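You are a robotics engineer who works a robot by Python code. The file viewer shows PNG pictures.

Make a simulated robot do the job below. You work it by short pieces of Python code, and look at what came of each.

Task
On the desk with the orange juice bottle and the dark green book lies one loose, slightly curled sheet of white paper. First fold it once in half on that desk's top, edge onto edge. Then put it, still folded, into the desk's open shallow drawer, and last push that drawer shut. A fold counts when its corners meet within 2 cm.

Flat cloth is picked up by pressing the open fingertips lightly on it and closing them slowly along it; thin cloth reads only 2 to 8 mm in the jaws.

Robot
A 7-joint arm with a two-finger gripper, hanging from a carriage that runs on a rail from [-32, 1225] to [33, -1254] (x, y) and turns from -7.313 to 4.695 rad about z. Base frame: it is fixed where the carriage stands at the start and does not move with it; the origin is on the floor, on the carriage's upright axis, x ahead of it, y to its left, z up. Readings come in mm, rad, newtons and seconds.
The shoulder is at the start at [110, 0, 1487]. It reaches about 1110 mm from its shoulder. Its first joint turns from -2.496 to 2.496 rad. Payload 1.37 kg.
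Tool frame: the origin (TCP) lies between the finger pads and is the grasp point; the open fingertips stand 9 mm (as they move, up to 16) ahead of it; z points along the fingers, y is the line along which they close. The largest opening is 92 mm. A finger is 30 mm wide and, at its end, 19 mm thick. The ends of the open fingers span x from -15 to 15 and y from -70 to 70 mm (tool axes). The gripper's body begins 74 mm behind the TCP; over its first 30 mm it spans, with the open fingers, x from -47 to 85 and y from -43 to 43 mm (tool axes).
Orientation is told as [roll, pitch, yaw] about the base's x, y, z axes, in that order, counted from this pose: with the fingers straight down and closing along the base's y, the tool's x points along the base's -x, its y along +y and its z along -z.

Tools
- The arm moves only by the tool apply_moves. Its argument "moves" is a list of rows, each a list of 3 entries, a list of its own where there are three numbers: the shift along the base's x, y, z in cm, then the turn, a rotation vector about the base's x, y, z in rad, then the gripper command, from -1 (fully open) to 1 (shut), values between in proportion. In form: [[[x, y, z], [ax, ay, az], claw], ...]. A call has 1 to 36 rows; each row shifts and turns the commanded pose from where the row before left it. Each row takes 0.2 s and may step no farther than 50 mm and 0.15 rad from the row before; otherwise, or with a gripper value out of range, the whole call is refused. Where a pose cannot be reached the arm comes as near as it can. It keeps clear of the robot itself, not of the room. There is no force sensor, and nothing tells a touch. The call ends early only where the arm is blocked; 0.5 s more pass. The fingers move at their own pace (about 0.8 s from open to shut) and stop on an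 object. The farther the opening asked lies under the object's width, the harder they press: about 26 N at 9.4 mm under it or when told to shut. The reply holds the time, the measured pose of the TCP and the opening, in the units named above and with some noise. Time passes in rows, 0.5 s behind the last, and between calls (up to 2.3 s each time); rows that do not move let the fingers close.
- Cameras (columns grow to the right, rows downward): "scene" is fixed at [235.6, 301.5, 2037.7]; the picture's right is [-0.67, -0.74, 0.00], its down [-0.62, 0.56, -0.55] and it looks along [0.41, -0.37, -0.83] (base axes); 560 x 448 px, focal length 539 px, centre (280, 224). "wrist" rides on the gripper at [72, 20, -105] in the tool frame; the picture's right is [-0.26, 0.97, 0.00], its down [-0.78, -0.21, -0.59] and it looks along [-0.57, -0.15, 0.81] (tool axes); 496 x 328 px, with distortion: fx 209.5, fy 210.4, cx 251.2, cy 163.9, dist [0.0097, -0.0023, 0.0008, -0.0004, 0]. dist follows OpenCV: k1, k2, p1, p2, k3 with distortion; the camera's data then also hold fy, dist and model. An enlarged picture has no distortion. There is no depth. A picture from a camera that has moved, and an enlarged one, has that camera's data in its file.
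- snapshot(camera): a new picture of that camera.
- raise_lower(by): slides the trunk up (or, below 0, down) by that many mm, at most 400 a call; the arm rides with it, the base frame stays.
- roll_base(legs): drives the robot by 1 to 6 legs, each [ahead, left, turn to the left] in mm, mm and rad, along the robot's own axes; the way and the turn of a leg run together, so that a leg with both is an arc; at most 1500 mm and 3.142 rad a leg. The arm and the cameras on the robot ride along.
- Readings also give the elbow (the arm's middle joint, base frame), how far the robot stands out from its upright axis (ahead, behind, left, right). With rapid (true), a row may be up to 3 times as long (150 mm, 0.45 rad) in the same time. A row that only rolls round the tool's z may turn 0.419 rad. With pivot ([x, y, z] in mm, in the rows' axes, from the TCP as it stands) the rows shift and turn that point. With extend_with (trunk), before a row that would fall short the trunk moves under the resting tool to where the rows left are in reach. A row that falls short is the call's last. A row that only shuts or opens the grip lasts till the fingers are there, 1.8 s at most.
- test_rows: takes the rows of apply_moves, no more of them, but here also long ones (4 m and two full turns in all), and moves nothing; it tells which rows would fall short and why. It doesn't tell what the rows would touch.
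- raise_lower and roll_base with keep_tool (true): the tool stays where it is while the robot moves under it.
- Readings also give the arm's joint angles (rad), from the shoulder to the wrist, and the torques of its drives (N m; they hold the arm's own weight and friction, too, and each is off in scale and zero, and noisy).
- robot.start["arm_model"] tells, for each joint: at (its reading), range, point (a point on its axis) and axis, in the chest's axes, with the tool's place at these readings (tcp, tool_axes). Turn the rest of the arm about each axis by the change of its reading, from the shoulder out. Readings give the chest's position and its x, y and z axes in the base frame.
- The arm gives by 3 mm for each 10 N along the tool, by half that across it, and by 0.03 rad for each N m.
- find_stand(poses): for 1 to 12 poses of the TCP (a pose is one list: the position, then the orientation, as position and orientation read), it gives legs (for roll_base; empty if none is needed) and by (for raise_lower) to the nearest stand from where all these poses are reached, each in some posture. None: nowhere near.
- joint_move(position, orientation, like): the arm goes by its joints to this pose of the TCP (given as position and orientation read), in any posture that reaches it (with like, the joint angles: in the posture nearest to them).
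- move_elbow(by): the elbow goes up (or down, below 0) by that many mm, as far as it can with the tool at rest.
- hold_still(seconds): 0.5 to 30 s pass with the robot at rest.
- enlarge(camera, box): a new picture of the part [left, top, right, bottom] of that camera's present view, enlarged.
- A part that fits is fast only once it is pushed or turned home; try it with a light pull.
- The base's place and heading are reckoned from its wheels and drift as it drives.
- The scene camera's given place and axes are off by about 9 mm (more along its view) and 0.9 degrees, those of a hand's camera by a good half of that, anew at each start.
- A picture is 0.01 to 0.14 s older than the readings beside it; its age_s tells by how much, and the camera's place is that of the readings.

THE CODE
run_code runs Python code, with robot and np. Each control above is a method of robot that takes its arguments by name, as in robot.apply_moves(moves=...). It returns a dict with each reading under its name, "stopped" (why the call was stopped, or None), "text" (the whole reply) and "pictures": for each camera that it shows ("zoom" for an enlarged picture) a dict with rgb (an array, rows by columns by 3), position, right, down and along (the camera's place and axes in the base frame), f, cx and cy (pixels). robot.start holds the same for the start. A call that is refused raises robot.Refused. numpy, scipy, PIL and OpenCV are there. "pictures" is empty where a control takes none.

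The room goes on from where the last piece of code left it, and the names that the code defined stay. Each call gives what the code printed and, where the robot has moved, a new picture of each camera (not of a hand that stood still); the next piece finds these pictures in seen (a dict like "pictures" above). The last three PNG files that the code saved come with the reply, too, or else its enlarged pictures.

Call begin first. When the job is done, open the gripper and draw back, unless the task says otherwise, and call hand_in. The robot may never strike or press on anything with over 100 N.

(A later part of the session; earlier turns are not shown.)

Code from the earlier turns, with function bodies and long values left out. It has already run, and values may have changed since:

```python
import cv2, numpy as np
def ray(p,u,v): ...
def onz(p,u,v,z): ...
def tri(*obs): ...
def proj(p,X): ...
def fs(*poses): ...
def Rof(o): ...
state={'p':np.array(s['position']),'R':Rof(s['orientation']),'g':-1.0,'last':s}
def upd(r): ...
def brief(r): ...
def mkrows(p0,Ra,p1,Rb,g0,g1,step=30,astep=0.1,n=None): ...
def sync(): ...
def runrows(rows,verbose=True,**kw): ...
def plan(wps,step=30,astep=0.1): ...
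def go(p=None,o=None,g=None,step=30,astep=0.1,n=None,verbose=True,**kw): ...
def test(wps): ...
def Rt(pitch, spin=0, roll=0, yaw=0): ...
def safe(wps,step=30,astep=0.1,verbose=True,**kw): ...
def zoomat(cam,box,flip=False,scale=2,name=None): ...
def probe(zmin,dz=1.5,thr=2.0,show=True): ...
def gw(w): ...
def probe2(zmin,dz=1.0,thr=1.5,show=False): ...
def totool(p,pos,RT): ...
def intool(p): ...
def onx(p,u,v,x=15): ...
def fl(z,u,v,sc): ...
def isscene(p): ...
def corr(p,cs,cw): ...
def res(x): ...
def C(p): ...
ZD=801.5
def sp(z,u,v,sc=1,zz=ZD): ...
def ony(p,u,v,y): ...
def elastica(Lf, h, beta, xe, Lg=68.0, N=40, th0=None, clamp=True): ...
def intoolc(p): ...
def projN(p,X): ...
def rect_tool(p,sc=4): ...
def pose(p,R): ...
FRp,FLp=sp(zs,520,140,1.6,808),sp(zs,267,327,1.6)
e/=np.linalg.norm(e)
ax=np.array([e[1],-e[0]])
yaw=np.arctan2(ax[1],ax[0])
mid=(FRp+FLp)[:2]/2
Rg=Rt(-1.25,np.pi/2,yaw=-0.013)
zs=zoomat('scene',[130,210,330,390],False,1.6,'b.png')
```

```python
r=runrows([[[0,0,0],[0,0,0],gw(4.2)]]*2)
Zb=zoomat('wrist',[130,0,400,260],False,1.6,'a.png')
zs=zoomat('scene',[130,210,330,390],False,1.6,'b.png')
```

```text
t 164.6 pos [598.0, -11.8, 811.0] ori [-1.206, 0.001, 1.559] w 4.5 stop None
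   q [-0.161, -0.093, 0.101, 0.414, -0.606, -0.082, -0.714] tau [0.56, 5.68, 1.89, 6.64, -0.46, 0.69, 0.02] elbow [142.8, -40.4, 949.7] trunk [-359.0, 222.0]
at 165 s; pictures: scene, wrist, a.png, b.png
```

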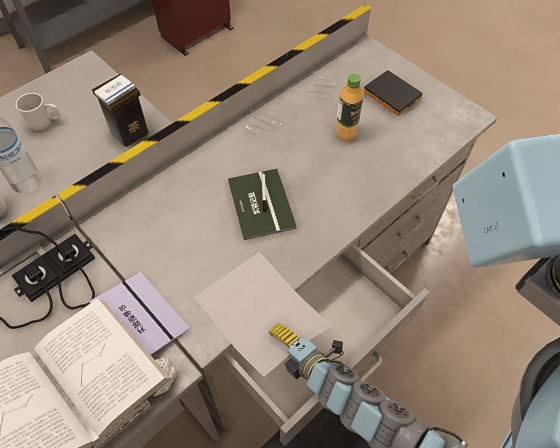

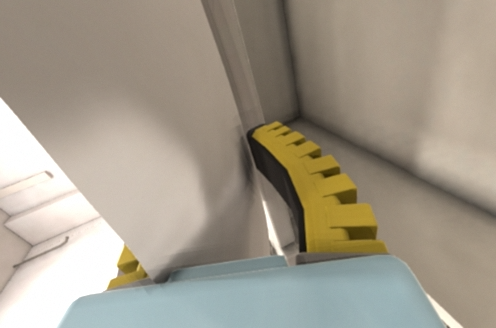

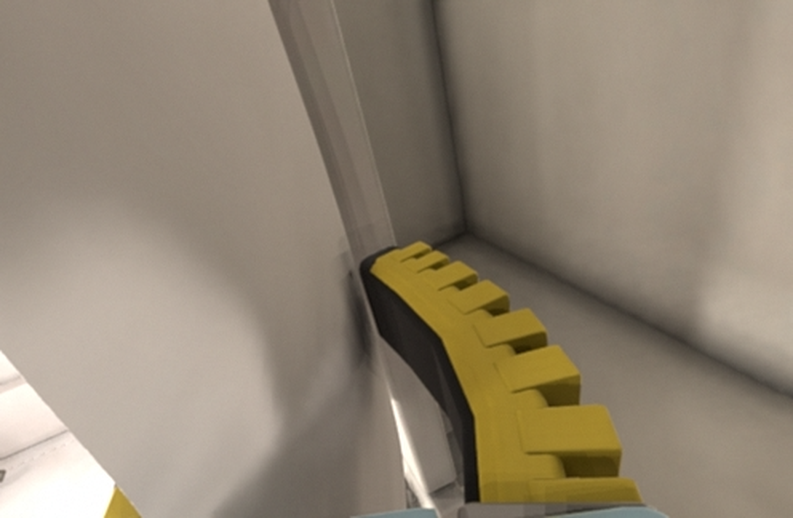

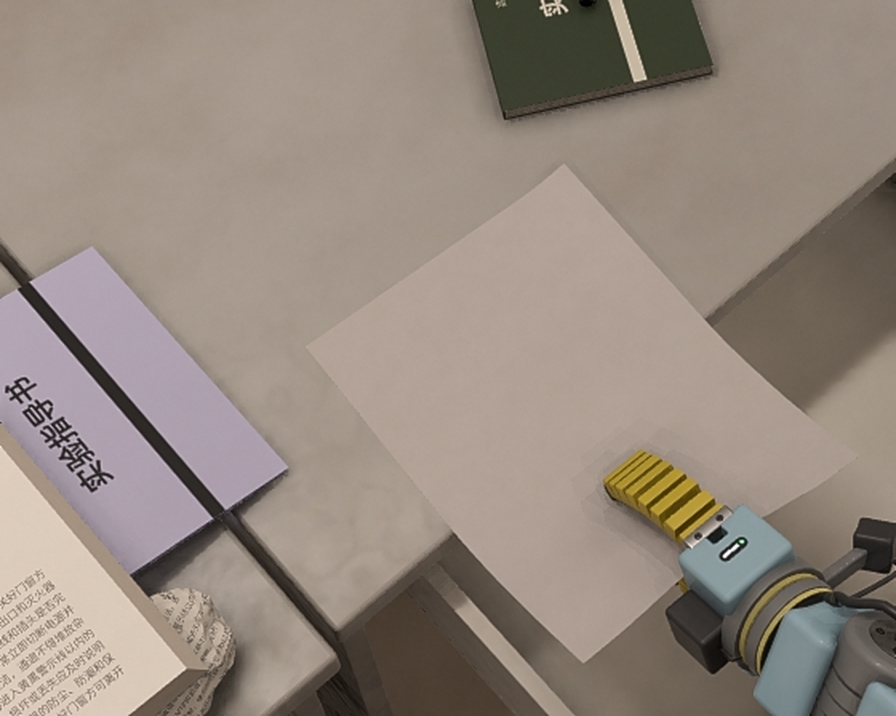

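```python
sync();state['g']=gw(4.2)
print(sp(zs,564,164,1.6,808),sp(zs,306,347,1.6))
d=75
for beta in (1.1,1.3,1.57,1.8):
    print('beta',beta)
    for h in (140,120,100,80,60,40,25):
        th=None;out=[]
        Lf=297-d
        xs=np.arange(-170,-60,12)
        for xe in xs:
            if np.hypot(xe,h)>Lf-25: out.append('    --   ');continue
            e=elastica(Lf,h,beta,xe,N=30,th0=th);th=e['th']
            out.append(f"{e['H']/max(e['V'],1e-6):5.2f}/{e['Rmin']:3.0f}")
        print(f'{h:4d}',' '.join(out))
print(xs)
```

```text
[ 808.1 -127.2  808. ] [816.7  80.4 801.5]
beta 1.1
 140     --        --        --    -1.93/ 41 -0.49/ 56  0.01/ 80  0.24/ 69  0.34/ 60  0.38/ 53  0.39/ 49
 120     --        --    -1.68/ 38 -0.25/ 57  0.16/ 68  0.30/ 56  0.36/ 49  0.37/ 44  0.36/ 40  0.35/ 38
 100     --    -1.10/ 36 -0.03/ 60  0.27/ 52  0.36/ 43  0.37/ 38  0.36/ 34  0.34/ 32  0.31/ 30  0.29/ 29
  80 -0.80/ 32  0.16/ 49  0.37/ 38  0.39/ 31  0.37/ 28  0.33/ 25  0.29/ 24  0.25/ 23  0.22/ 23  0.19/ 23
  60  0.36/ 32  0.44/ 25  0.39/ 21  0.32/ 19  0.27/ 18  0.21/ 18  0.17/ 17  0.13/ 17  0.10/ 18  0.08/ 18
  40  0.41/ 14  0.30/ 12  0.21/ 12  0.14/ 12  0.09/ 12  0.04/ 12  0.01/ 13 -0.02/ 14 -0.04/ 14 -0.06/ 15
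  25  0.19/  8  0.09/  8  0.02/  8 -0.04/  9 -0.09/  9 -0.12/ 10 -0.14/ 11 -0.16/ 11 -0.16/ 12 -0.17/ 13
beta 1.3
 140     --        --        --    -0.77/ 64 -0.07/ 91  0.25/ 73  0.36/ 62  0.41/ 54  0.42/ 49  0.41/ 45
 120     --        --    -0.58/ 60  0.12/ 76  0.33/ 60  0.40/ 50  0.41/ 44  0.40/ 40  0.38/ 37  0.36/ 35
 100     --    -0.29/ 58  0.26/ 60  0.40/ 47  0.43/ 39  0.41/ 34  0.38/ 31  0.34/ 30  0.31/ 28  0.28/ 27
  80 -0.09/ 54  0.39/ 44  0.46/ 34  0.44/ 29  0.39/ 25  0.34/ 24  0.29/ 23  0.25/ 22  0.22/ 22  0.18/ 22
  60  0.52/ 29  0.49/ 22  0.41/ 19  0.33/ 18  0.27/ 17  0.21/ 16  0.16/ 17  0.12/ 17  0.09/ 17  0.06/ 17
  40  0.44/ 13  0.30/ 12  0.21/ 11  0.14/ 11  0.08/ 12  0.04/ 12 -0.00/ 12 -0.03/ 13 -0.06/ 14 -0.08/ 14
  25  0.19/  7  0.09/  8  0.01/  8 -0.05/  8 -0.10/  9 -0.14/ 10 -0.16/ 11 -0.18/ 11 -0.18/ 12 -0.19/ 12
beta 1.57
 140     --        --        --    -0.11/ 99  0.29/ 77  0.42/ 63  0.46/ 54  0.46/ 48  0.45/ 44  0.43/ 41
 120     --        --     0.10/ 86  0.39/ 64  0.46/ 52  0.47/ 44  0.45/ 39  0.42/ 36  0.39/ 34  0.36/ 32
 100     --     0.26/ 71  0.48/ 51  0.50/ 40  0.48/ 34  0.43/ 31  0.39/ 29  0.35/ 27  0.31/ 26  0.27/ 25
  80  0.41/ 56  0.56/ 38  0.53/ 30  0.47/ 26  0.40/ 23  0.34/ 22  0.29/ 21  0.24/ 20  0.20/ 20  0.17/ 20
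  60  0.63/ 25  0.52/ 20  0.41/ 17  0.33/ 16  0.25/ 16  0.19/ 15  0.15/ 16  0.11/ 16  0.07/ 16  0.05/ 16
  40  0.44/ 11  0.29/ 11  0.20/ 10  0.13/ 11  0.07/ 11  0.02/ 11 -0.02/ 12 -0.05/ 12 -0.08/ 13 -0.10/ 13
  25  0.19/  7  0.08/  7 -0.01/  7 -0.08/  8 -0.13/  9 -0.16/  9 -0.19/ 10 -0.20/ 11 -0.21/ 11 -0.22/ 12
beta 1.8
 140     --        --        --     0.25/ 85  0.45/ 67  0.50/ 56  0.50/ 49  0.49/ 44  0.46/ 40  0.43/ 38
 120     --        --     0.38/ 73  0.51/ 56  0.53/ 46  0.50/ 40  0.47/ 36  0.43/ 33  0.39/ 31  0.35/ 30
 100     --     0.50/ 61  0.57/ 45  0.55/ 36  0.50/ 31  0.44/ 28  0.39/ 27  0.34/ 25  0.30/ 24  0.26/ 24
  80  0.62/ 47  0.63/ 34  0.56/ 27  0.47/ 23  0.40/ 21  0.33/ 20  0.28/ 19  0.23/ 19  0.19/ 19  0.15/ 19
  60  0.67/ 23  0.53/ 18  0.41/ 16  0.32/ 15  0.24/ 15  0.18/ 14  0.13/ 15  0.09/ 15  0.06/ 15  0.03/ 15
  40  0.42/ 11  0.28/ 10  0.19/ 10  0.12/ 10  0.05/ 10  0.00/ 11 -0.04/ 11 -0.08/ 12 -0.10/ 13 -0.13/ 13
  25  0.55/ 30  0.59/ 30  0.64/ 29  0.68/ 27  0.71/ 24  0.70/ 23  0.42/ 21  0.19/ 20  0.19/ 20  0.20/ 19
[-170 -158 -146 -134 -122 -110  -98  -86  -74  -62]
at 165 s; pictures: none, as the robot has not moved
```

```python
d=75;Lf=297-d
print('zero-H lift path')
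for pitch,hs in ((-1.2,(15,30)),(-0.9,(30,50,70)),(-0.6,(50,70,90)),(-0.3,(70,90,110)),(0,(80,100,120)),(0.3,(90,110,130)),(0.5,(100,120))):
    out=[]
    for h in hs:
        b=np.pi/2-pitch
        e=elastica(Lf,h,b,None,N=30,th0=np.maximum(np.linspace(-b,-b-1.5*(np.pi-b),30),-np.pi))
        out.append(f"h{h}: xe{e['x'][-1]:.0f} push{e['V']-Lf:.0f} R{e['Rmin']:.0f}")
    print(pitch,out)
print('pinned under one tip')
for dd in (60,85):
    th=elastica(297-dd,80,1.0,-dd,N=30)['th']
    for h in (80,60,45,30,20,10,3):
        e=elastica(297-dd,h,1.0,-dd,N=30,th0=th,clamp=False);th=e['th']
        F=np.array([-e['H'],-(e['V']-(297-dd))]);t=np.array([np.cos(th[0]),np.sin(th[0])]);n=np.array([t[1],-t[0]])
        print(dd,h,'mu',round(e['H']/e['V'],2),'slope',round(np.degrees(th[0])),'tip t/n',round(F@t/(F@n),2),'Fn',round(F@n),'R',round(e['Rmin']),'apex',round(e['x'].max()),'top',round(e['z'].max()))
for p,pt in (([715,0,915],0.45),([730,0,915],0.4),([750,0,900],0.3),([770,0,860],0.2),([780,0,820],0.15),([690,0,915],0.55)):
    print(p,pt,fs(pose(p,Rt(pt,np.pi/2))))
```

```text
zero-H lift path
-1.2 ['h15: xe-220 push-37 R190', 'h30: xe-217 push-77 R193']
-0.9 ['h30: xe-215 push-39 R124', 'h50: xe-209 push-80 R139', 'h70: xe-200 push-104 R131']
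-0.6 ['h50: xe-205 push-51 R102', 'h70: xe-196 push-84 R113', 'h90: xe-185 push-108 R112']
-0.3 ['h70: xe-190 push-61 R89', 'h90: xe-179 push-91 R98', 'h110: xe-165 push-115 R100']
0 ['h80: xe-177 push-56 R75', 'h100: xe-163 push-89 R86', 'h120: xe-148 push-115 R91']
0.3 ['h90: xe-160 push-56 R66', 'h110: xe-144 push-90 R78', 'h130: xe-128 push-118 R85']
0.5 ['h100: xe-144 push-65 R61', 'h120: xe-127 push-100 R70']
pinned under one tip
60 80 mu 0.14 slope -8 tip t/n -0.4 Fn 85 R 31 apex 68 top 80
60 60 mu 0.06 slope 9 tip t/n -0.35 Fn 112 R 27 apex 72 top 63
60 45 mu -0.01 slope 23 tip t/n -0.38 Fn 130 R 24 apex 73 top 56
60 30 mu -0.09 slope 38 tip t/n -0.46 Fn 143 R 22 apex 72 top 51
60 20 mu -0.15 slope 48 tip t/n -0.52 Fn 148 R 21 apex 70 top 49
60 10 mu -0.21 slope 59 tip t/n -0.6 Fn 149 R 21 apex 68 top 48
60 3 mu -0.24 slope 66 tip t/n -0.67 Fn 147 R 20 apex 65 top 47
85 80 mu 0.21 slope -27 tip t/n -0.05 Fn 148 R 30 apex 42 top 80
85 60 mu 0.1 slope -6 tip t/n -0.08 Fn 218 R 24 apex 48 top 60
85 45 mu -0.01 slope 11 tip t/n -0.18 Fn 272 R 21 apex 51 top 48
85 30 mu -0.13 slope 31 tip t/n -0.32 Fn 314 R 18 apex 51 top 41
85 20 mu -0.23 slope 45 tip t/n -0.44 Fn 329 R 17 apex 50 top 38
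85 10 mu -0.34 slope 60 tip t/n -0.59 Fn 329 R 16 apex 48 top 37
85 3 mu -0.42 slope 71 tip t/n -0.71 Fn 317 R 15 apex 45 top 36
[715, 0, 915] 0.45 ([], -200.0)
[730, 0, 915] 0.4 ([], -200.0)
[750, 0, 900] 0.3 ([], -300.0)
[770, 0, 860] 0.2 ([], -300.0)
[780, 0, 820] 0.15 ([], -300.0)
[690, 0, 915] 0.55 ([], -200.0)
at 165 s; pictures: scene, wrist
```

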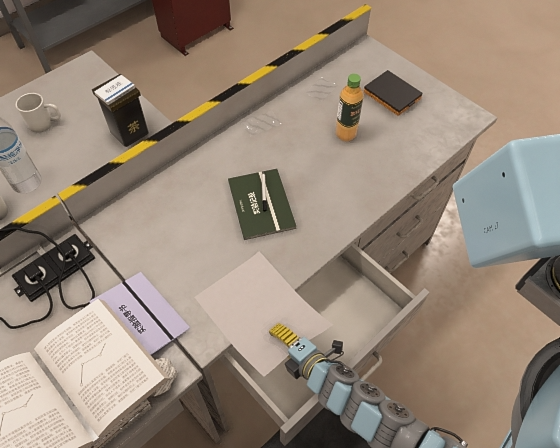

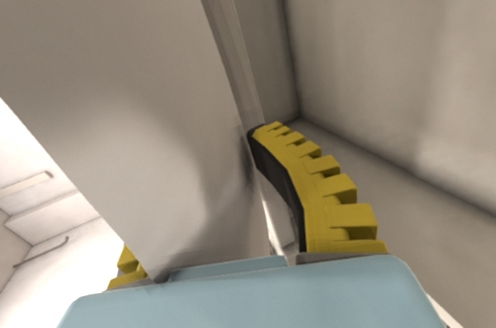

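```python
r=safe([([630,5,818],Rt(-1.2,np.pi/2,yaw=0.03))],step=8)
zs=zoomat('scene',[130,210,330,390],False,1.6,'b.png')
Zb=zoomat('wrist',[130,0,400,260],False,1.6,'a.png')
```

```text
t 166.0 pos [631.8, 4.6, 819.4] ori [-1.201, -0.001, 1.597] w 4.5 stop None
   q [-0.243, -0.066, 0.138, 0.4, -0.534, -0.098, -0.702] tau [0.38, 6.84, 2.3, 7.16, -0.45, 0.84, 0.04] elbow [179.3, -49.8, 955.4] trunk [-359.0, 222.0]
at 166 s; pictures: scene, wrist, b.png, a.png
```

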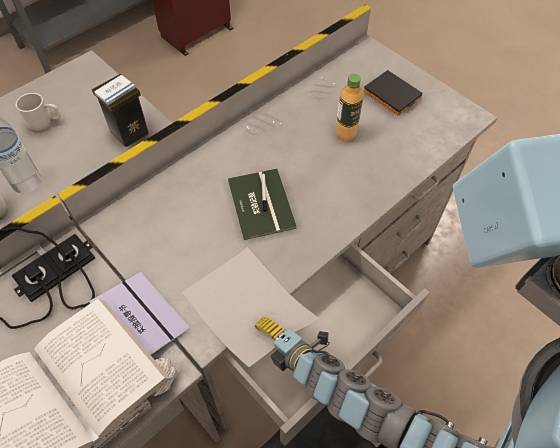

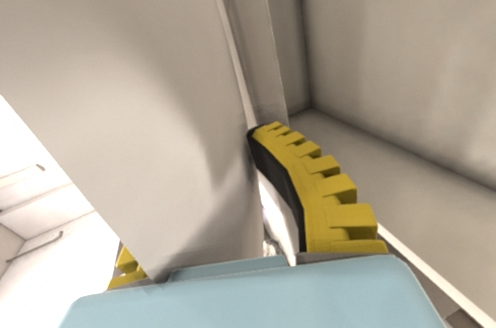

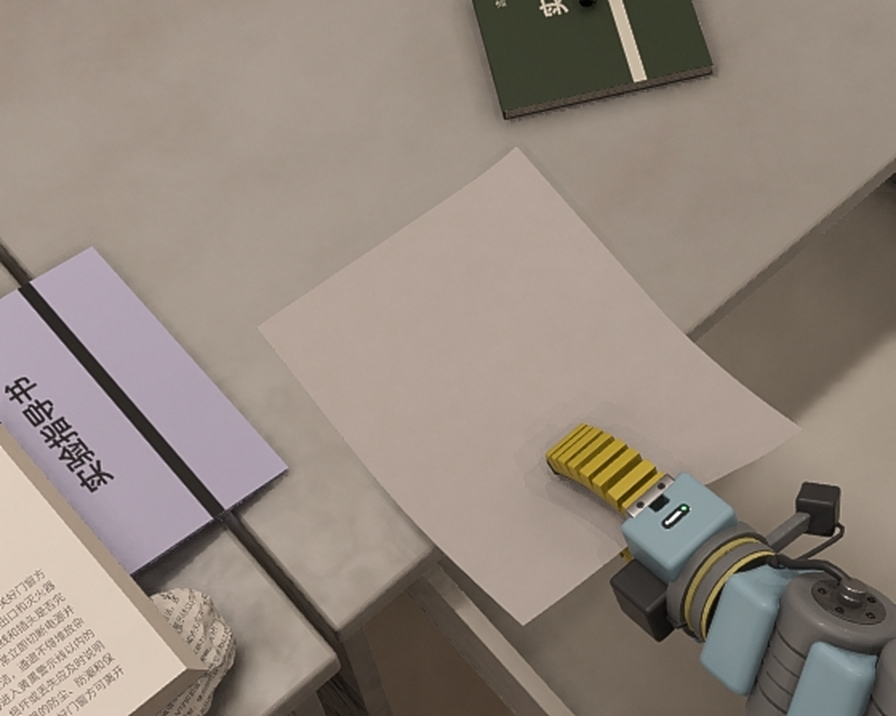

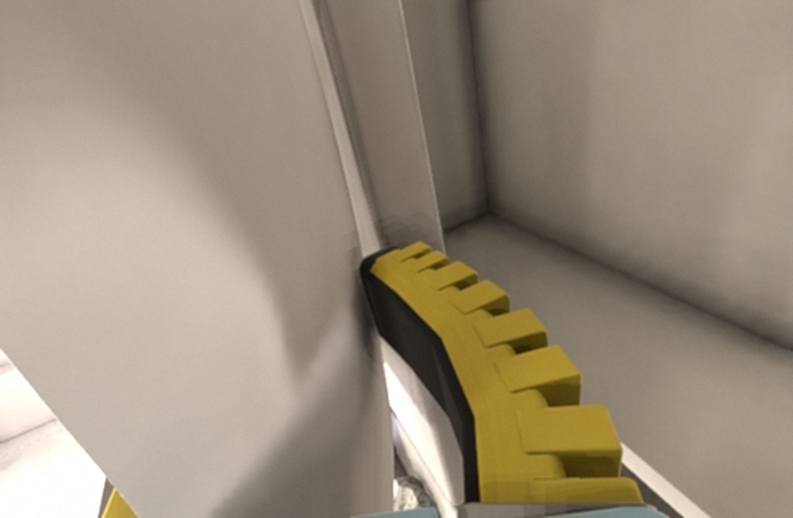

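```python
r=safe([([630,5,815],None,-1,6),([590,5,808],None),([540,5,808],Rt(-1.1,np.pi/2))],step=10)
zs=zoomat('scene',[150,225,330,395],False,1.8,'b.png')
Zb=zoomat('wrist',[130,0,400,260],False,1.6,'a.png')
```

```text
t 170.8 pos [540.1, 6.0, 807.1] ori [-1.101, 0.004, 1.571] w 92.1 stop None
   q [-0.276, -0.147, 0.138, 0.468, -0.51, -0.157, -0.702] tau [0.37, 3.48, 1.5, 5.98, -0.77, 0.76, 0.05] elbow [107.6, -61.4, 962.3] trunk [-359.0, 222.0]
at 171 s; pictures: scene, wrist, b.png, a.png
```

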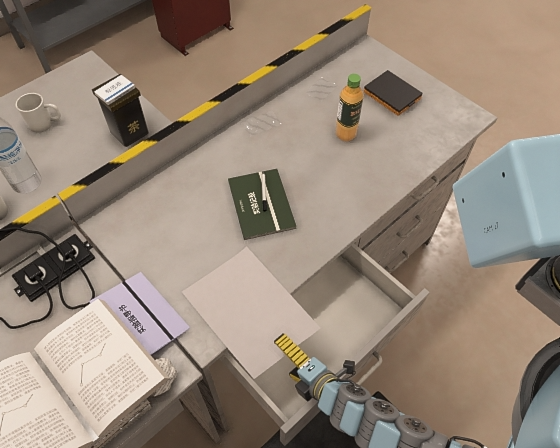

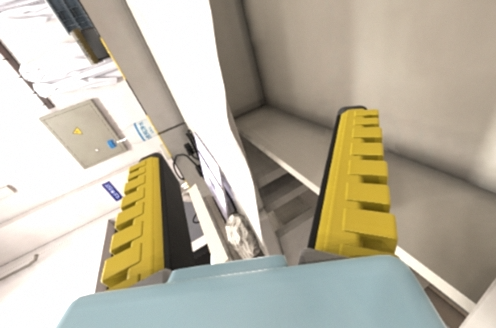

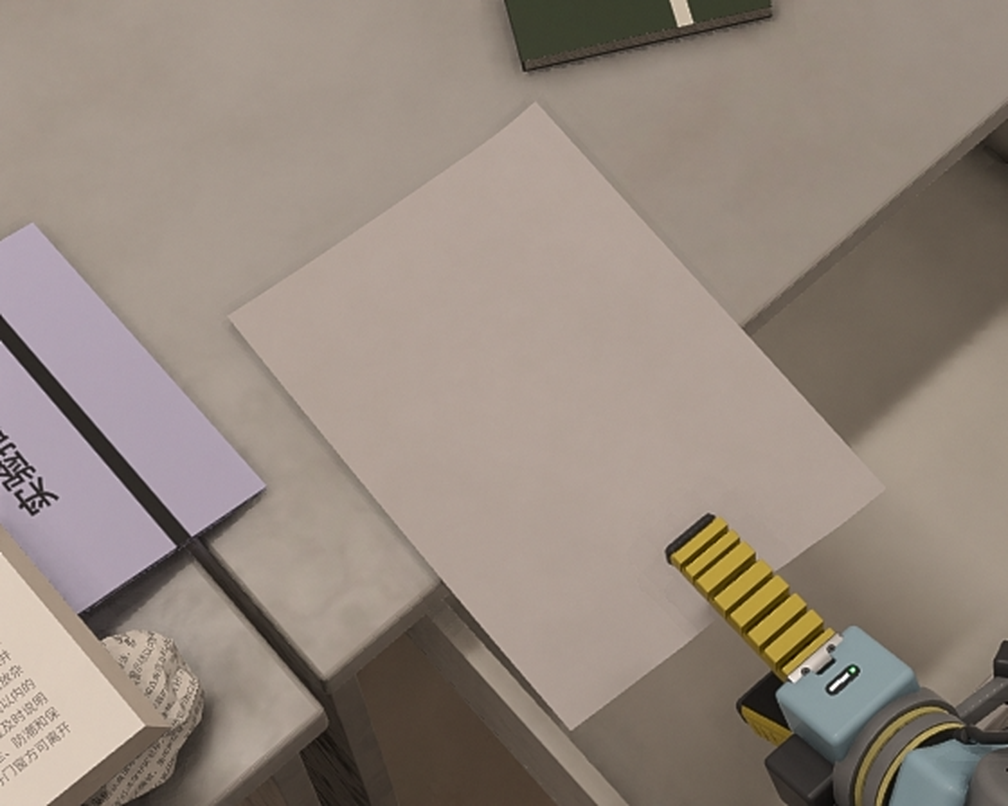

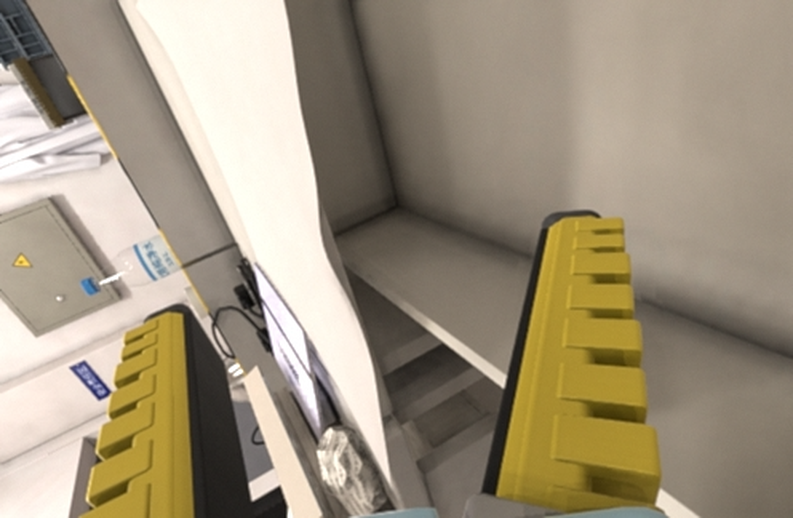

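```python
Zs2=zs;Wb=seen['wrist']
r=safe([([510,0,850],Rt(-0.9,np.pi/2)),([530,-10,860],Rt(-0.6,0))],astep=0.14)
Zc=zoomat('wrist',[80,40,440,280],True,2.4,'a.png')
```

```text
t 174.0 pos [531.8, -8.9, 859.5] ori [0.009, -0.599, -0.001] w 92.1 stop None
   q [0.052, -0.098, -0.145, 0.599, -0.145, -0.496, -0.257] tau [0.79, 6.23, -0.35, 6.37, 0.47, 0.65, -0.02] elbow [177.1, 47.0, 1005.2] trunk [-359.0, 222.0]
at 174 s; pictures: scene, wrist, a.png
```

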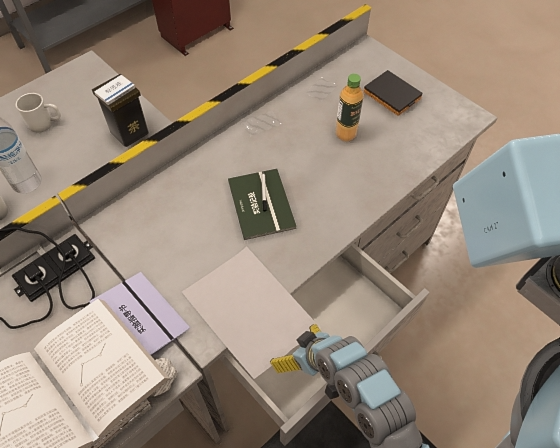

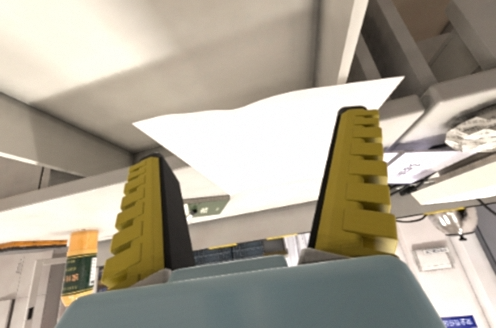

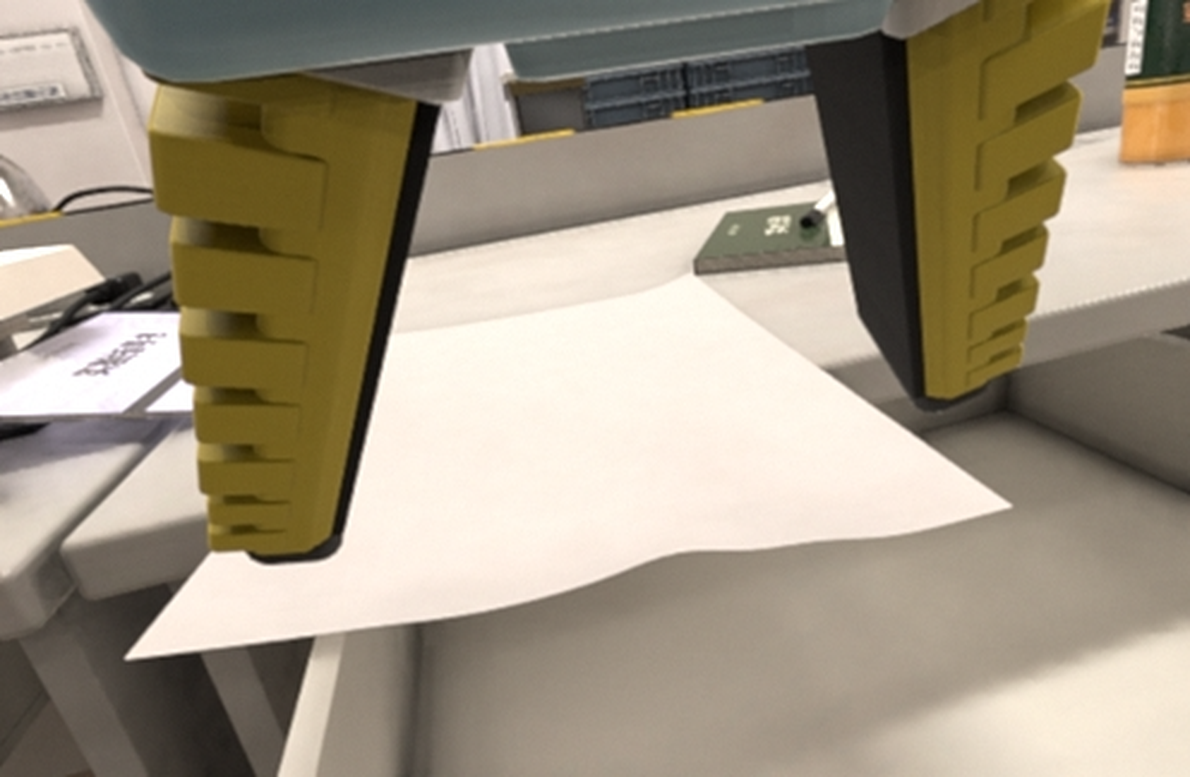

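```python
cn={}
for nm,a,b in (('NL',(125,659),(572,730)),('NR',(1012,505),(885,488)),('FR',(692,272),(536,101))):
    cn[nm],e=tri((C(Zc),*fl(Zc,*a,2.4)),(C(Zs2),b[0]/1.8,b[1]/1.8));print(nm,cn[nm],e)
print('FL',sp(Zs2,229,318,1.8,806))
r=safe([([510,0,850],Rt(-0.9,np.pi/2)),([520,3,805],Rt(-1.1,np.pi/2))],astep=0.14)
```

```text
NL [552.  102.8 818.6] [0.4, 0.4]
NR [ 546.5 -102.2  801.4] [0.1, 0.1]
FR [ 840.9 -111.6  809.3] [0.1, 0.1]
FL [846.7  96.2 806. ]
t 177.2 pos [520.2, 4.0, 804.8] ori [-1.095, 0.004, 1.567] w 92.1 stop None
   q [-0.278, -0.162, 0.134, 0.476, -0.553, -0.157, -0.663] tau [0.24, 4.1, 1.11, 6.35, -0.86, 0.76, 0.09] elbow [88.3, -65.6, 966.8] trunk [-359.0, 222.0]
at 177 s; pictures: scene, wrist
```

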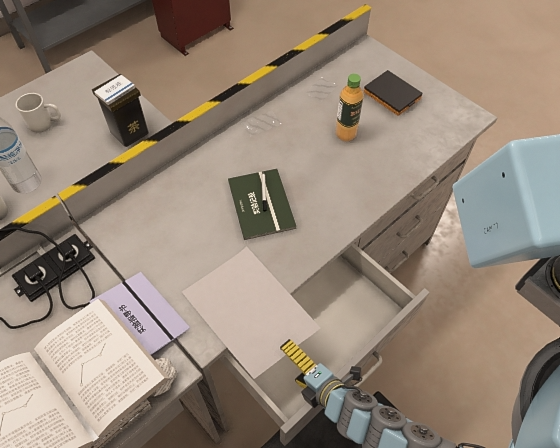

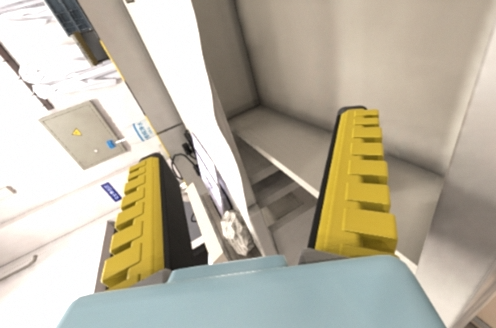

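```python
Rg=Rt(-1.25,np.pi/2,yaw=-0.028)
r=safe([([560,0,806],Rg),([600,-1,806],Rg)],step=12)
r=safe([([601,-1,807],Rg,gw(50),4),([602,-1,809],Rg,gw(14),5),(None,None,None,2)])
r=runrows([[[0,0,0],[0,0,0],gw(8)]]*2)
r=runrows([[[0,0,0],[0,0,0],gw(3.5)]]*2)
Zb=zoomat('wrist',[130,0,400,260],False,1.6,'a.png')
zs=zoomat('scene',[150,225,330,395],False,1.8,'b.png')
```

```text
t 179.2 pos [599.6, 1.6, 805.8] ori [-1.249, 0.005, 1.544] w 92.1 stop None
   q [-0.065, -0.084, 0.01, 0.394, -0.819, -0.04, -0.709] tau [0.59, 6.06, 0.02, 7.16, -0.19, 0.81, -0.01] elbow [141.0, -1.0, 939.4] trunk [-359.0, 222.0]
t 183.0 pos [602.4, -1.1, 809.0] ori [-1.243, -0.001, 1.544] w 14.9 stop None
   q [-0.091, -0.082, 0.031, 0.398, -0.785, -0.049, -0.689] tau [0.7, 5.25, 0.61, 6.92, -0.29, 0.79, 0.04] elbow [143.8, -11.8, 944.2] trunk [-359.0, 222.0]
t 183.8 pos [602.5, -1.0, 809.0] ori [-1.243, -0.001, 1.544] w 10.5 stop None
   q [-0.091, -0.082, 0.031, 0.398, -0.785, -0.049, -0.691] tau [0.78, 5.21, 1.02, 6.92, -0.26, 0.74, -0.02] elbow [143.8, -11.8, 944.2] trunk [-359.0, 222.0]
t 184.6 pos [602.5, -1.0, 809.0] ori [-1.243, -0.001, 1.544] w 4.1 stop None
   q [-0.091, -0.082, 0.031, 0.398, -0.785, -0.049, -0.691] tau [0.73, 6.08, 0.7, 7.18, -0.3, 0.75, 0.06] elbow [143.8, -11.8, 944.2] trunk [-359.0, 222.0]
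at 185 s; pictures: scene, wrist, a.png, b.png
```

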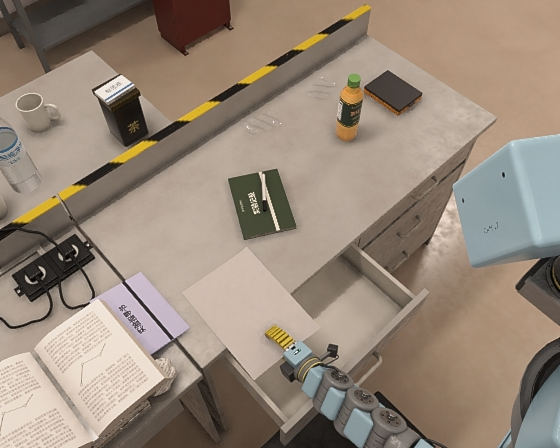

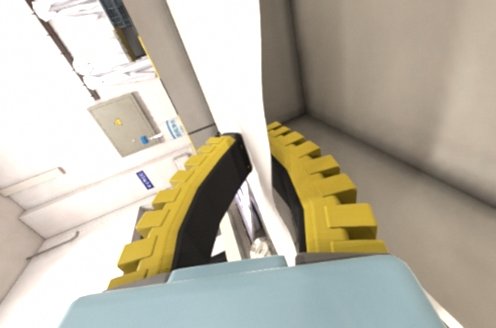

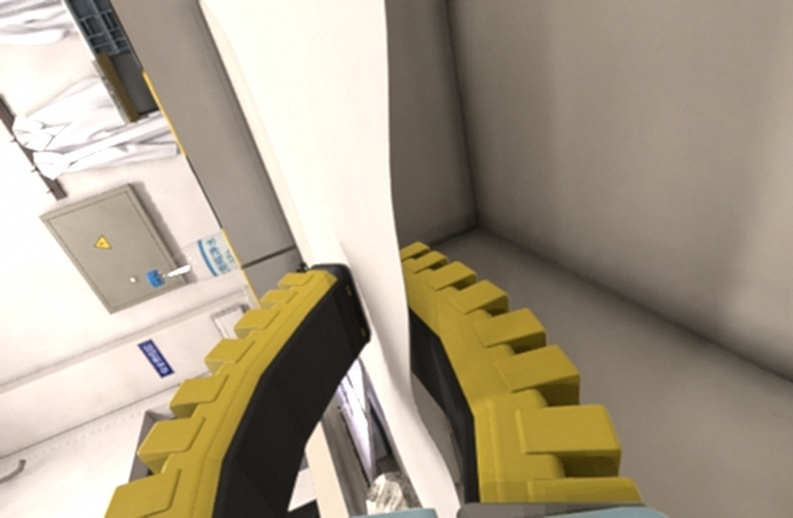

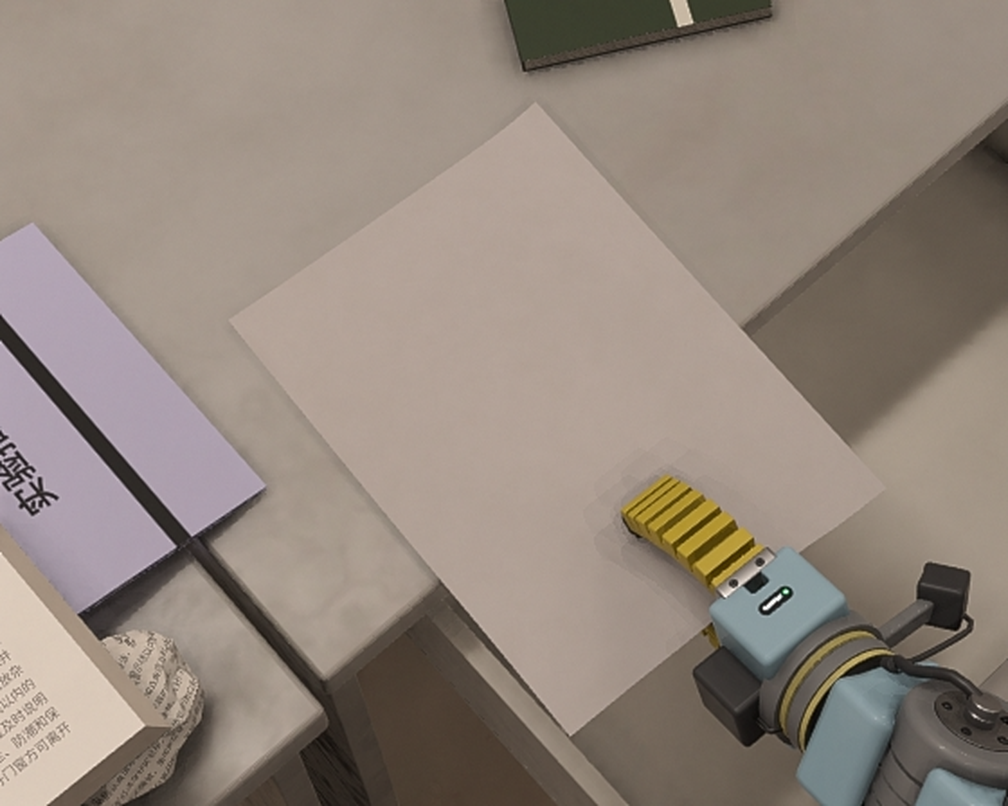

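```python
YAW=-0.028
def tipwp(x,h,pitch,y=None,g=None,n=None,yaw=None):
    R=Rt(pitch,np.pi/2,yaw=YAW if yaw is None else yaw)
    if y is None: y=-1+np.tan(YAW)*(x-607)
    ax=R.apply([0,0,-1.])
    return (np.array([x,y,ZD+h])-5*ax,R,g,n)
path=[(609,25,-0.9),(613,40,-0.6),(620,52,-0.3),(628,62,0),(638,72,0.3),(645,80,0.45),(660,100,0.45),(690,115,0.45),(720,118,0.4),(750,105,0.3),(775,80,0.2),(785,50,0.12)]
print(test([tipwp(*p) for p in path]))
print(fs(*[pose(*tipwp(*p)[:2]) for p in path]))
print(fs(*[pose(*tipwp(*p)[:2]) for p in path[3:9]]))
print(fs(*[pose(*tipwp(*p)[:2]) for p in path[7:]]))
```

```text
would fall short: row 8, 9, 10, 11, 12 (row 8: the arm can't take that pose from this posture; short by 8.0 mm and 0.0 rad; the last pose is in reach with the trunk moved by -100.0 mm; with extend_with the robot looks for a place from which the rows are in reach)
(None, None)
([], -100.0)
([], -200.0)
at 185 s; pictures: scene, wrist
```

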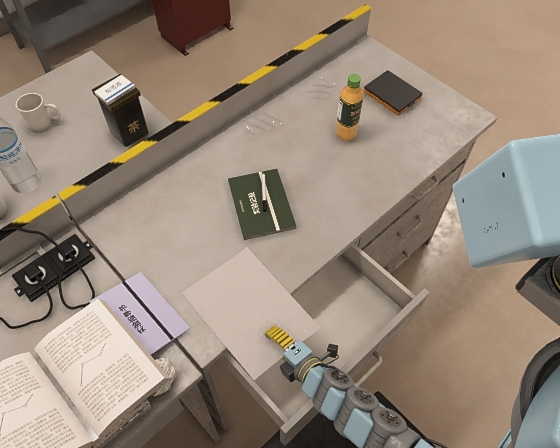

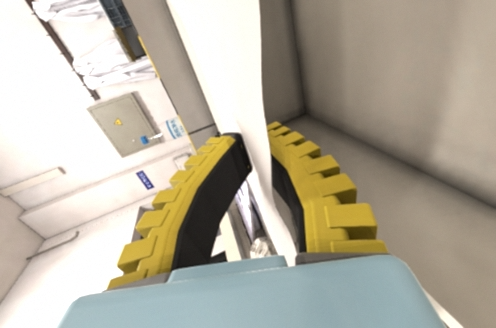

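```python
def look(box=[140,215,330,385],sc=1.8):
    global zs
    zs=zoomat('scene',box,False,sc,'b.png')
r=safe([tipwp(*p) for p in path[:3]],step=8,astep=0.06)
look()
```

```text
t 188.6 pos [617.7, -1.6, 857.5] ori [-0.299, 0.004, 1.545] w 4.1 stop None
   q [-0.3, 0.042, 0.445, 0.466, 0.778, -0.541, -1.038] tau [0.47, 9.63, 4.75, 4.14, -0.56, 0.4, 0.06] elbow [342.1, -107.5, 1085.2] trunk [-359.0, 222.0]
at 189 s; pictures: scene, wrist, b.png
```

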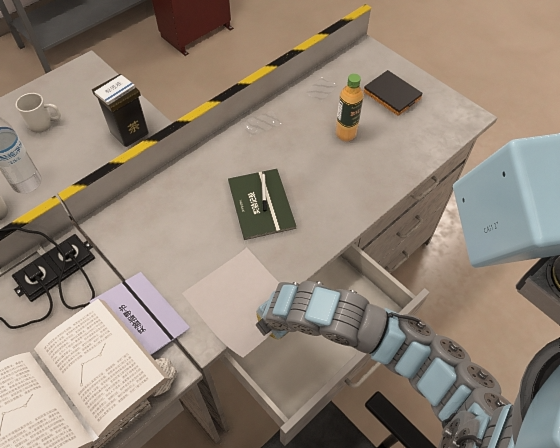

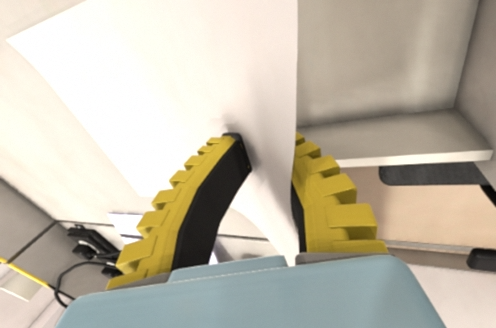

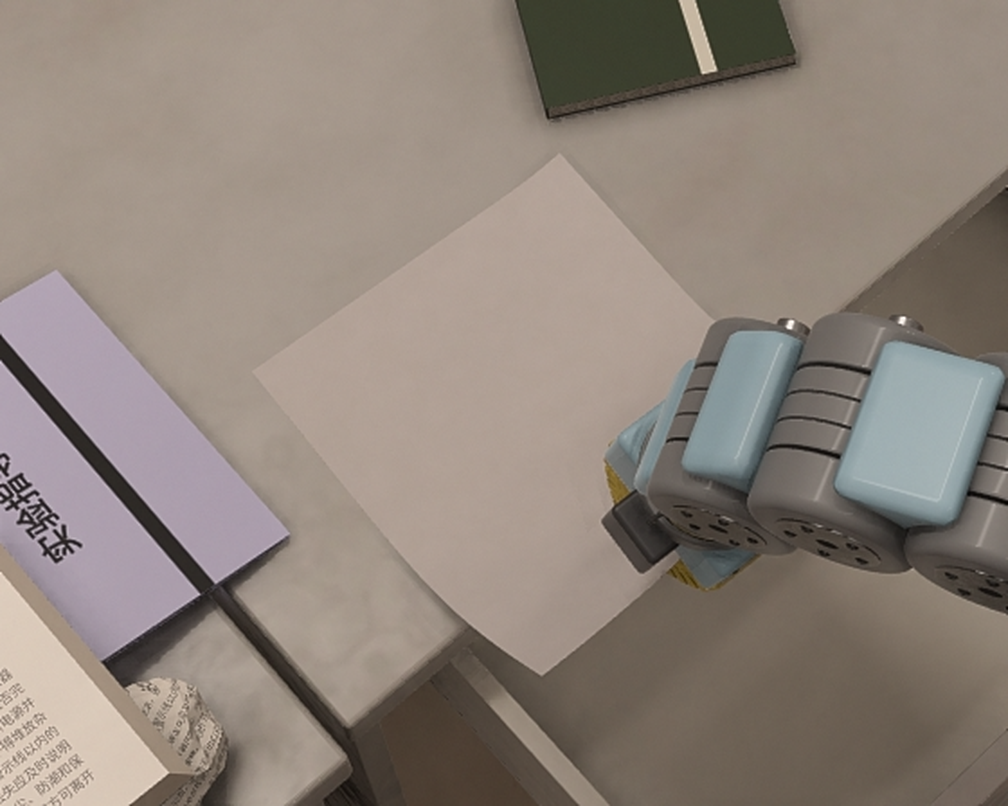

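```python
print(sp(zs,560,153,1.8,808),sp(zs,253,372,1.8))
r=safe([tipwp(*p) for p in path[3:6]],step=8,astep=0.06)
look()
```

```text
[ 839.1 -110.3  808. ] [845.7  97.6 801.5]
t 191.8 pos [647.1, -2.0, 885.3] ori [0.453, -0.001, 1.547] w 4.1 stop None
   q [-0.456, 0.375, 0.3, 0.072, 0.202, -0.644, -1.67] tau [0.16, 14.84, 3.21, 4.65, -0.05, -0.32, 0.03] elbow [546.9, 24.9, 1200.0] trunk [-359.0, 222.0]
at 192 s; pictures: scene, wrist, b.png
```

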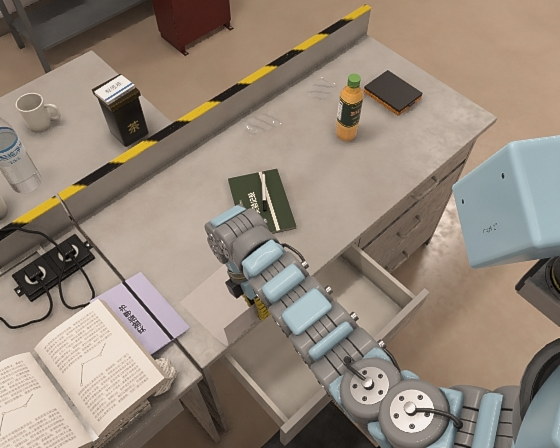

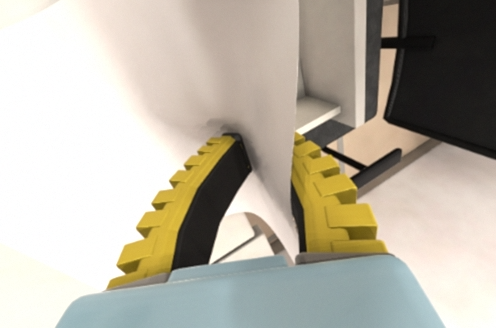

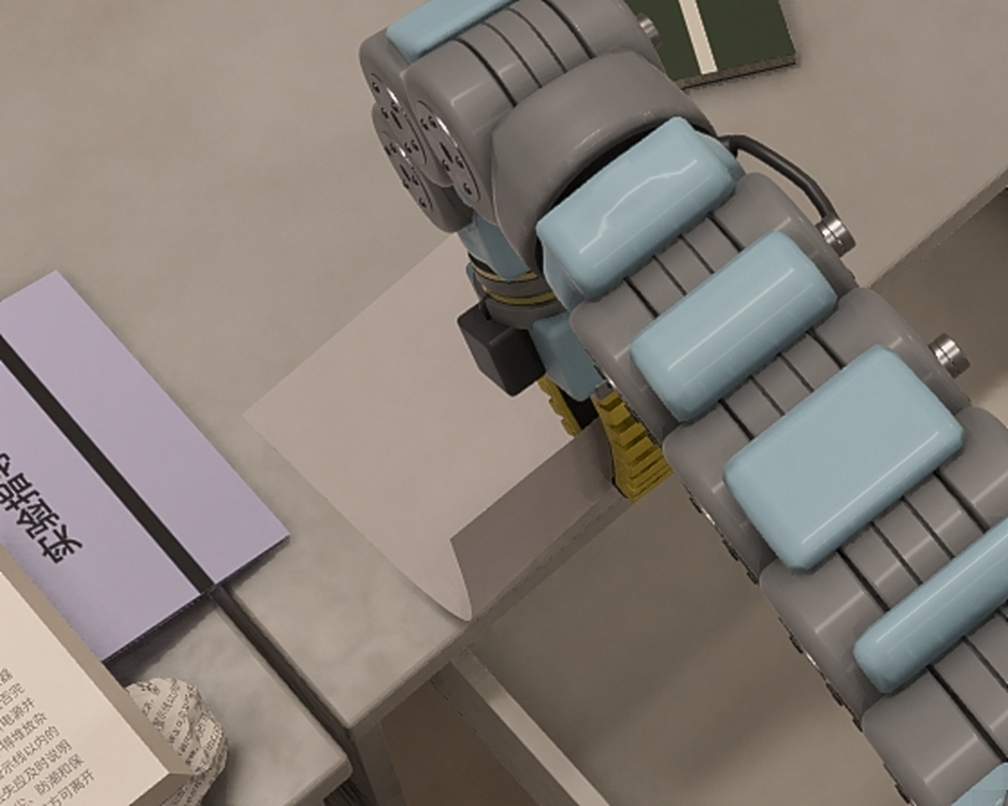

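```python
print(sp(zs,244,414,1.8),sp(zs,450,240,1.8))
p_keep,R_keep=state['p'].copy(),state['R']
r=upd(robot.raise_lower(by=-90,keep_tool=True));brief(r);sync()
print(test([tipwp(*p) for p in path[6:]]))
r=safe([tipwp(660,98,0.45),tipwp(685,112,0.45)],step=6,astep=0.06)
look()
```

```text
[828.8 115.6 801.5] [839.3 -31.3 801.5]
t 193.9 pos [647.8, -2.9, 885.8] ori [0.451, -0.001, 1.545] w 4.1 stop None
   q [-0.703, 0.417, 0.468, 0.059, 0.173, -0.686, -1.763] tau [1.25, 12.07, 3.23, 4.55, -0.36, -0.42, 0.05] elbow [546.6, 42.8, 1178.2] trunk [-269.0, 312.0]
would fall short: row 4, 5 (row 4: the arm can't take that pose from this posture; short by 12.0 mm and 0.035 rad; the last pose is in reach with the trunk moved by -50.0 mm; with extend_with the robot looks for a place from which the rows are in reach)
t 196.1 pos [687.9, 0.8, 917.9] ori [0.453, 0.001, 1.547] w 4.1 stop None
   q [-0.384, 0.513, 0.262, -0.031, -0.038, -0.623, -1.693] tau [0.57, 15.1, 0.5, 3.65, -0.2, -0.39, 0.0] elbow [597.8, 30.1, 1245.7] trunk [-269.0, 312.0]
at 196 s; pictures: scene, wrist, b.png
```

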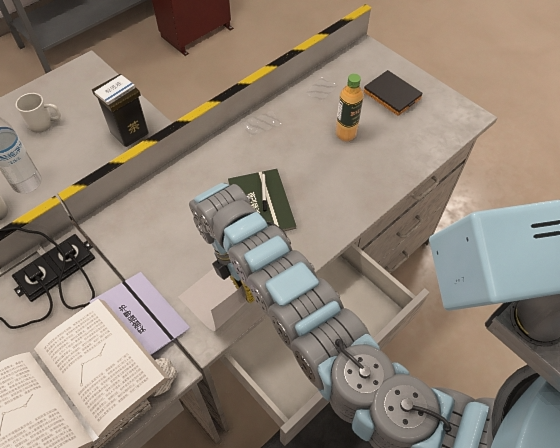

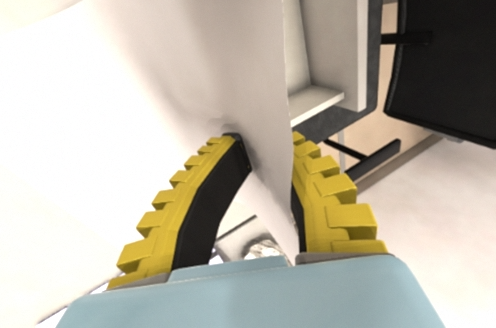

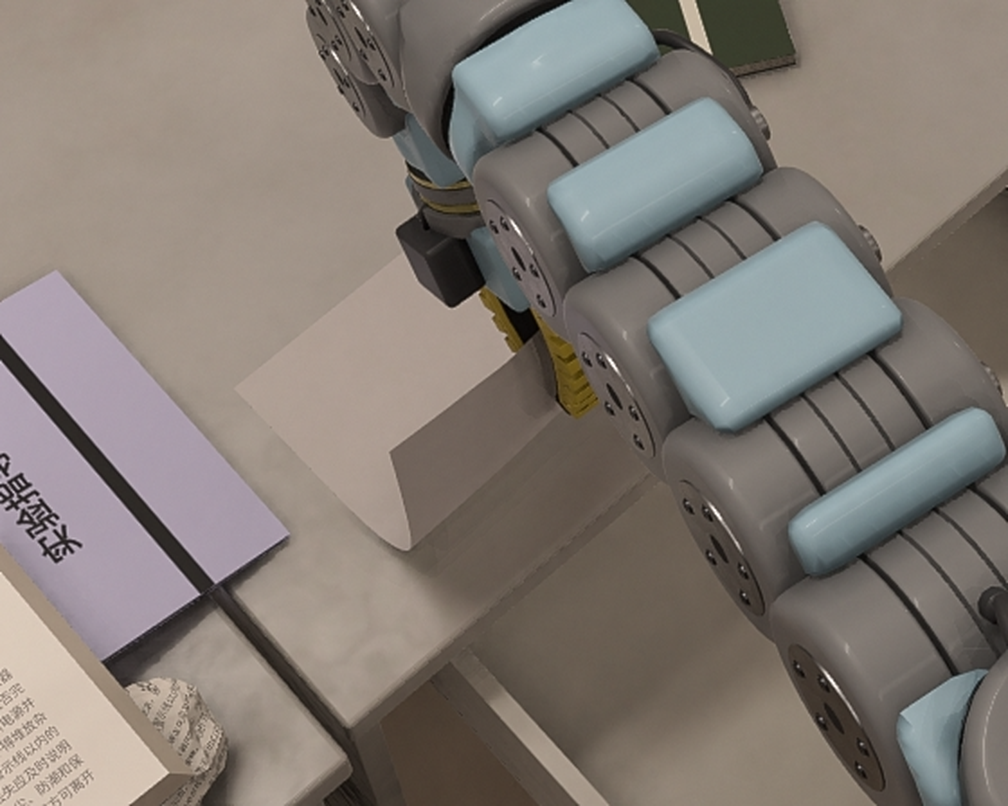

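```python
print(sp(zs,235,387,1.8),sp(zs,400,260,1.8))
r=safe([tipwp(700,112,0.45)],step=4,astep=0.06)
look()
```

```text
[844.8 110.  801.5] [847.6  -2.9 801.5]
t 197.3 pos [701.1, -2.7, 917.7] ori [0.451, 0.001, 1.545] w 4.1 stop None
   q [-0.182, 0.496, 0.127, -0.002, -0.002, -0.644, -1.621] tau [0.3, 16.19, 0.17, 5.06, 0.02, -0.64, 0.0] elbow [603.7, 11.7, 1234.2] trunk [-279.0, 302.0]
at 197 s; pictures: scene, wrist, b.png
```

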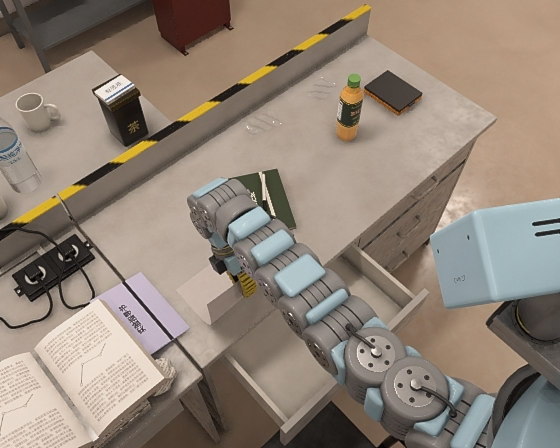

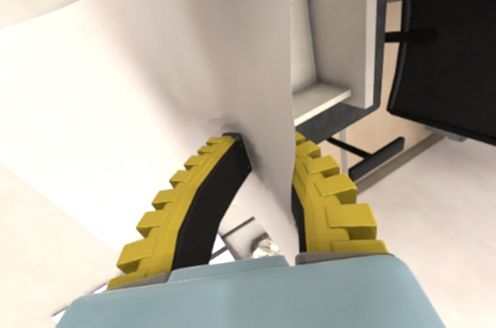

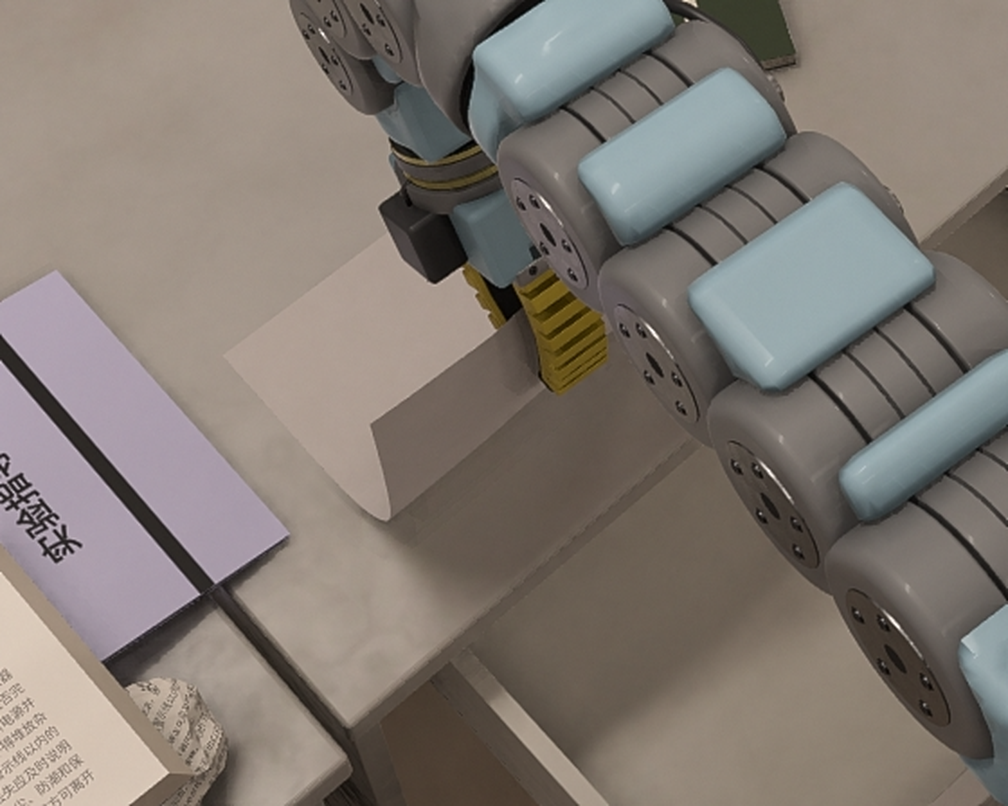

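```python
print(sp(zs,224,355,1.8),sp(zs,385,238,1.8))
for Lg in (55,70):
  for beta in (1.3,1.45,1.6,1.75):
    o=[]
    for h,xe in ((80,645-835),(112,685-847),(112,699-865)):
        e=elastica(239,h,beta,xe,Lg=Lg,N=30);o.append(round(e['H']/e['V'],2))
    print(Lg,beta,o)
Zb=zoomat('wrist',[0,0,496,328],False,2,'a.png')
```

```text
[864.2 103.4 801.5] [864.   -5.1 801.5]
55 1.3 [np.float64(-0.33), np.float64(-0.13), np.float64(-0.3)]
55 1.45 [np.float64(-0.06), np.float64(0.03), np.float64(-0.1)]
55 1.6 [np.float64(0.14), np.float64(0.15), np.float64(0.06)]
55 1.75 [np.float64(0.29), np.float64(0.24), np.float64(0.17)]
70 1.3 [np.float64(-0.36), np.float64(-0.03), np.float64(-0.24)]
70 1.45 [np.float64(0.06), np.float64(0.2), np.float64(0.06)]
70 1.6 [np.float64(0.34), np.float64(0.35), np.float64(0.27)]
70 1.75 [np.float64(0.53), np.float64(0.46), np.float64(0.41)]
at 197 s; pictures: a.png
```

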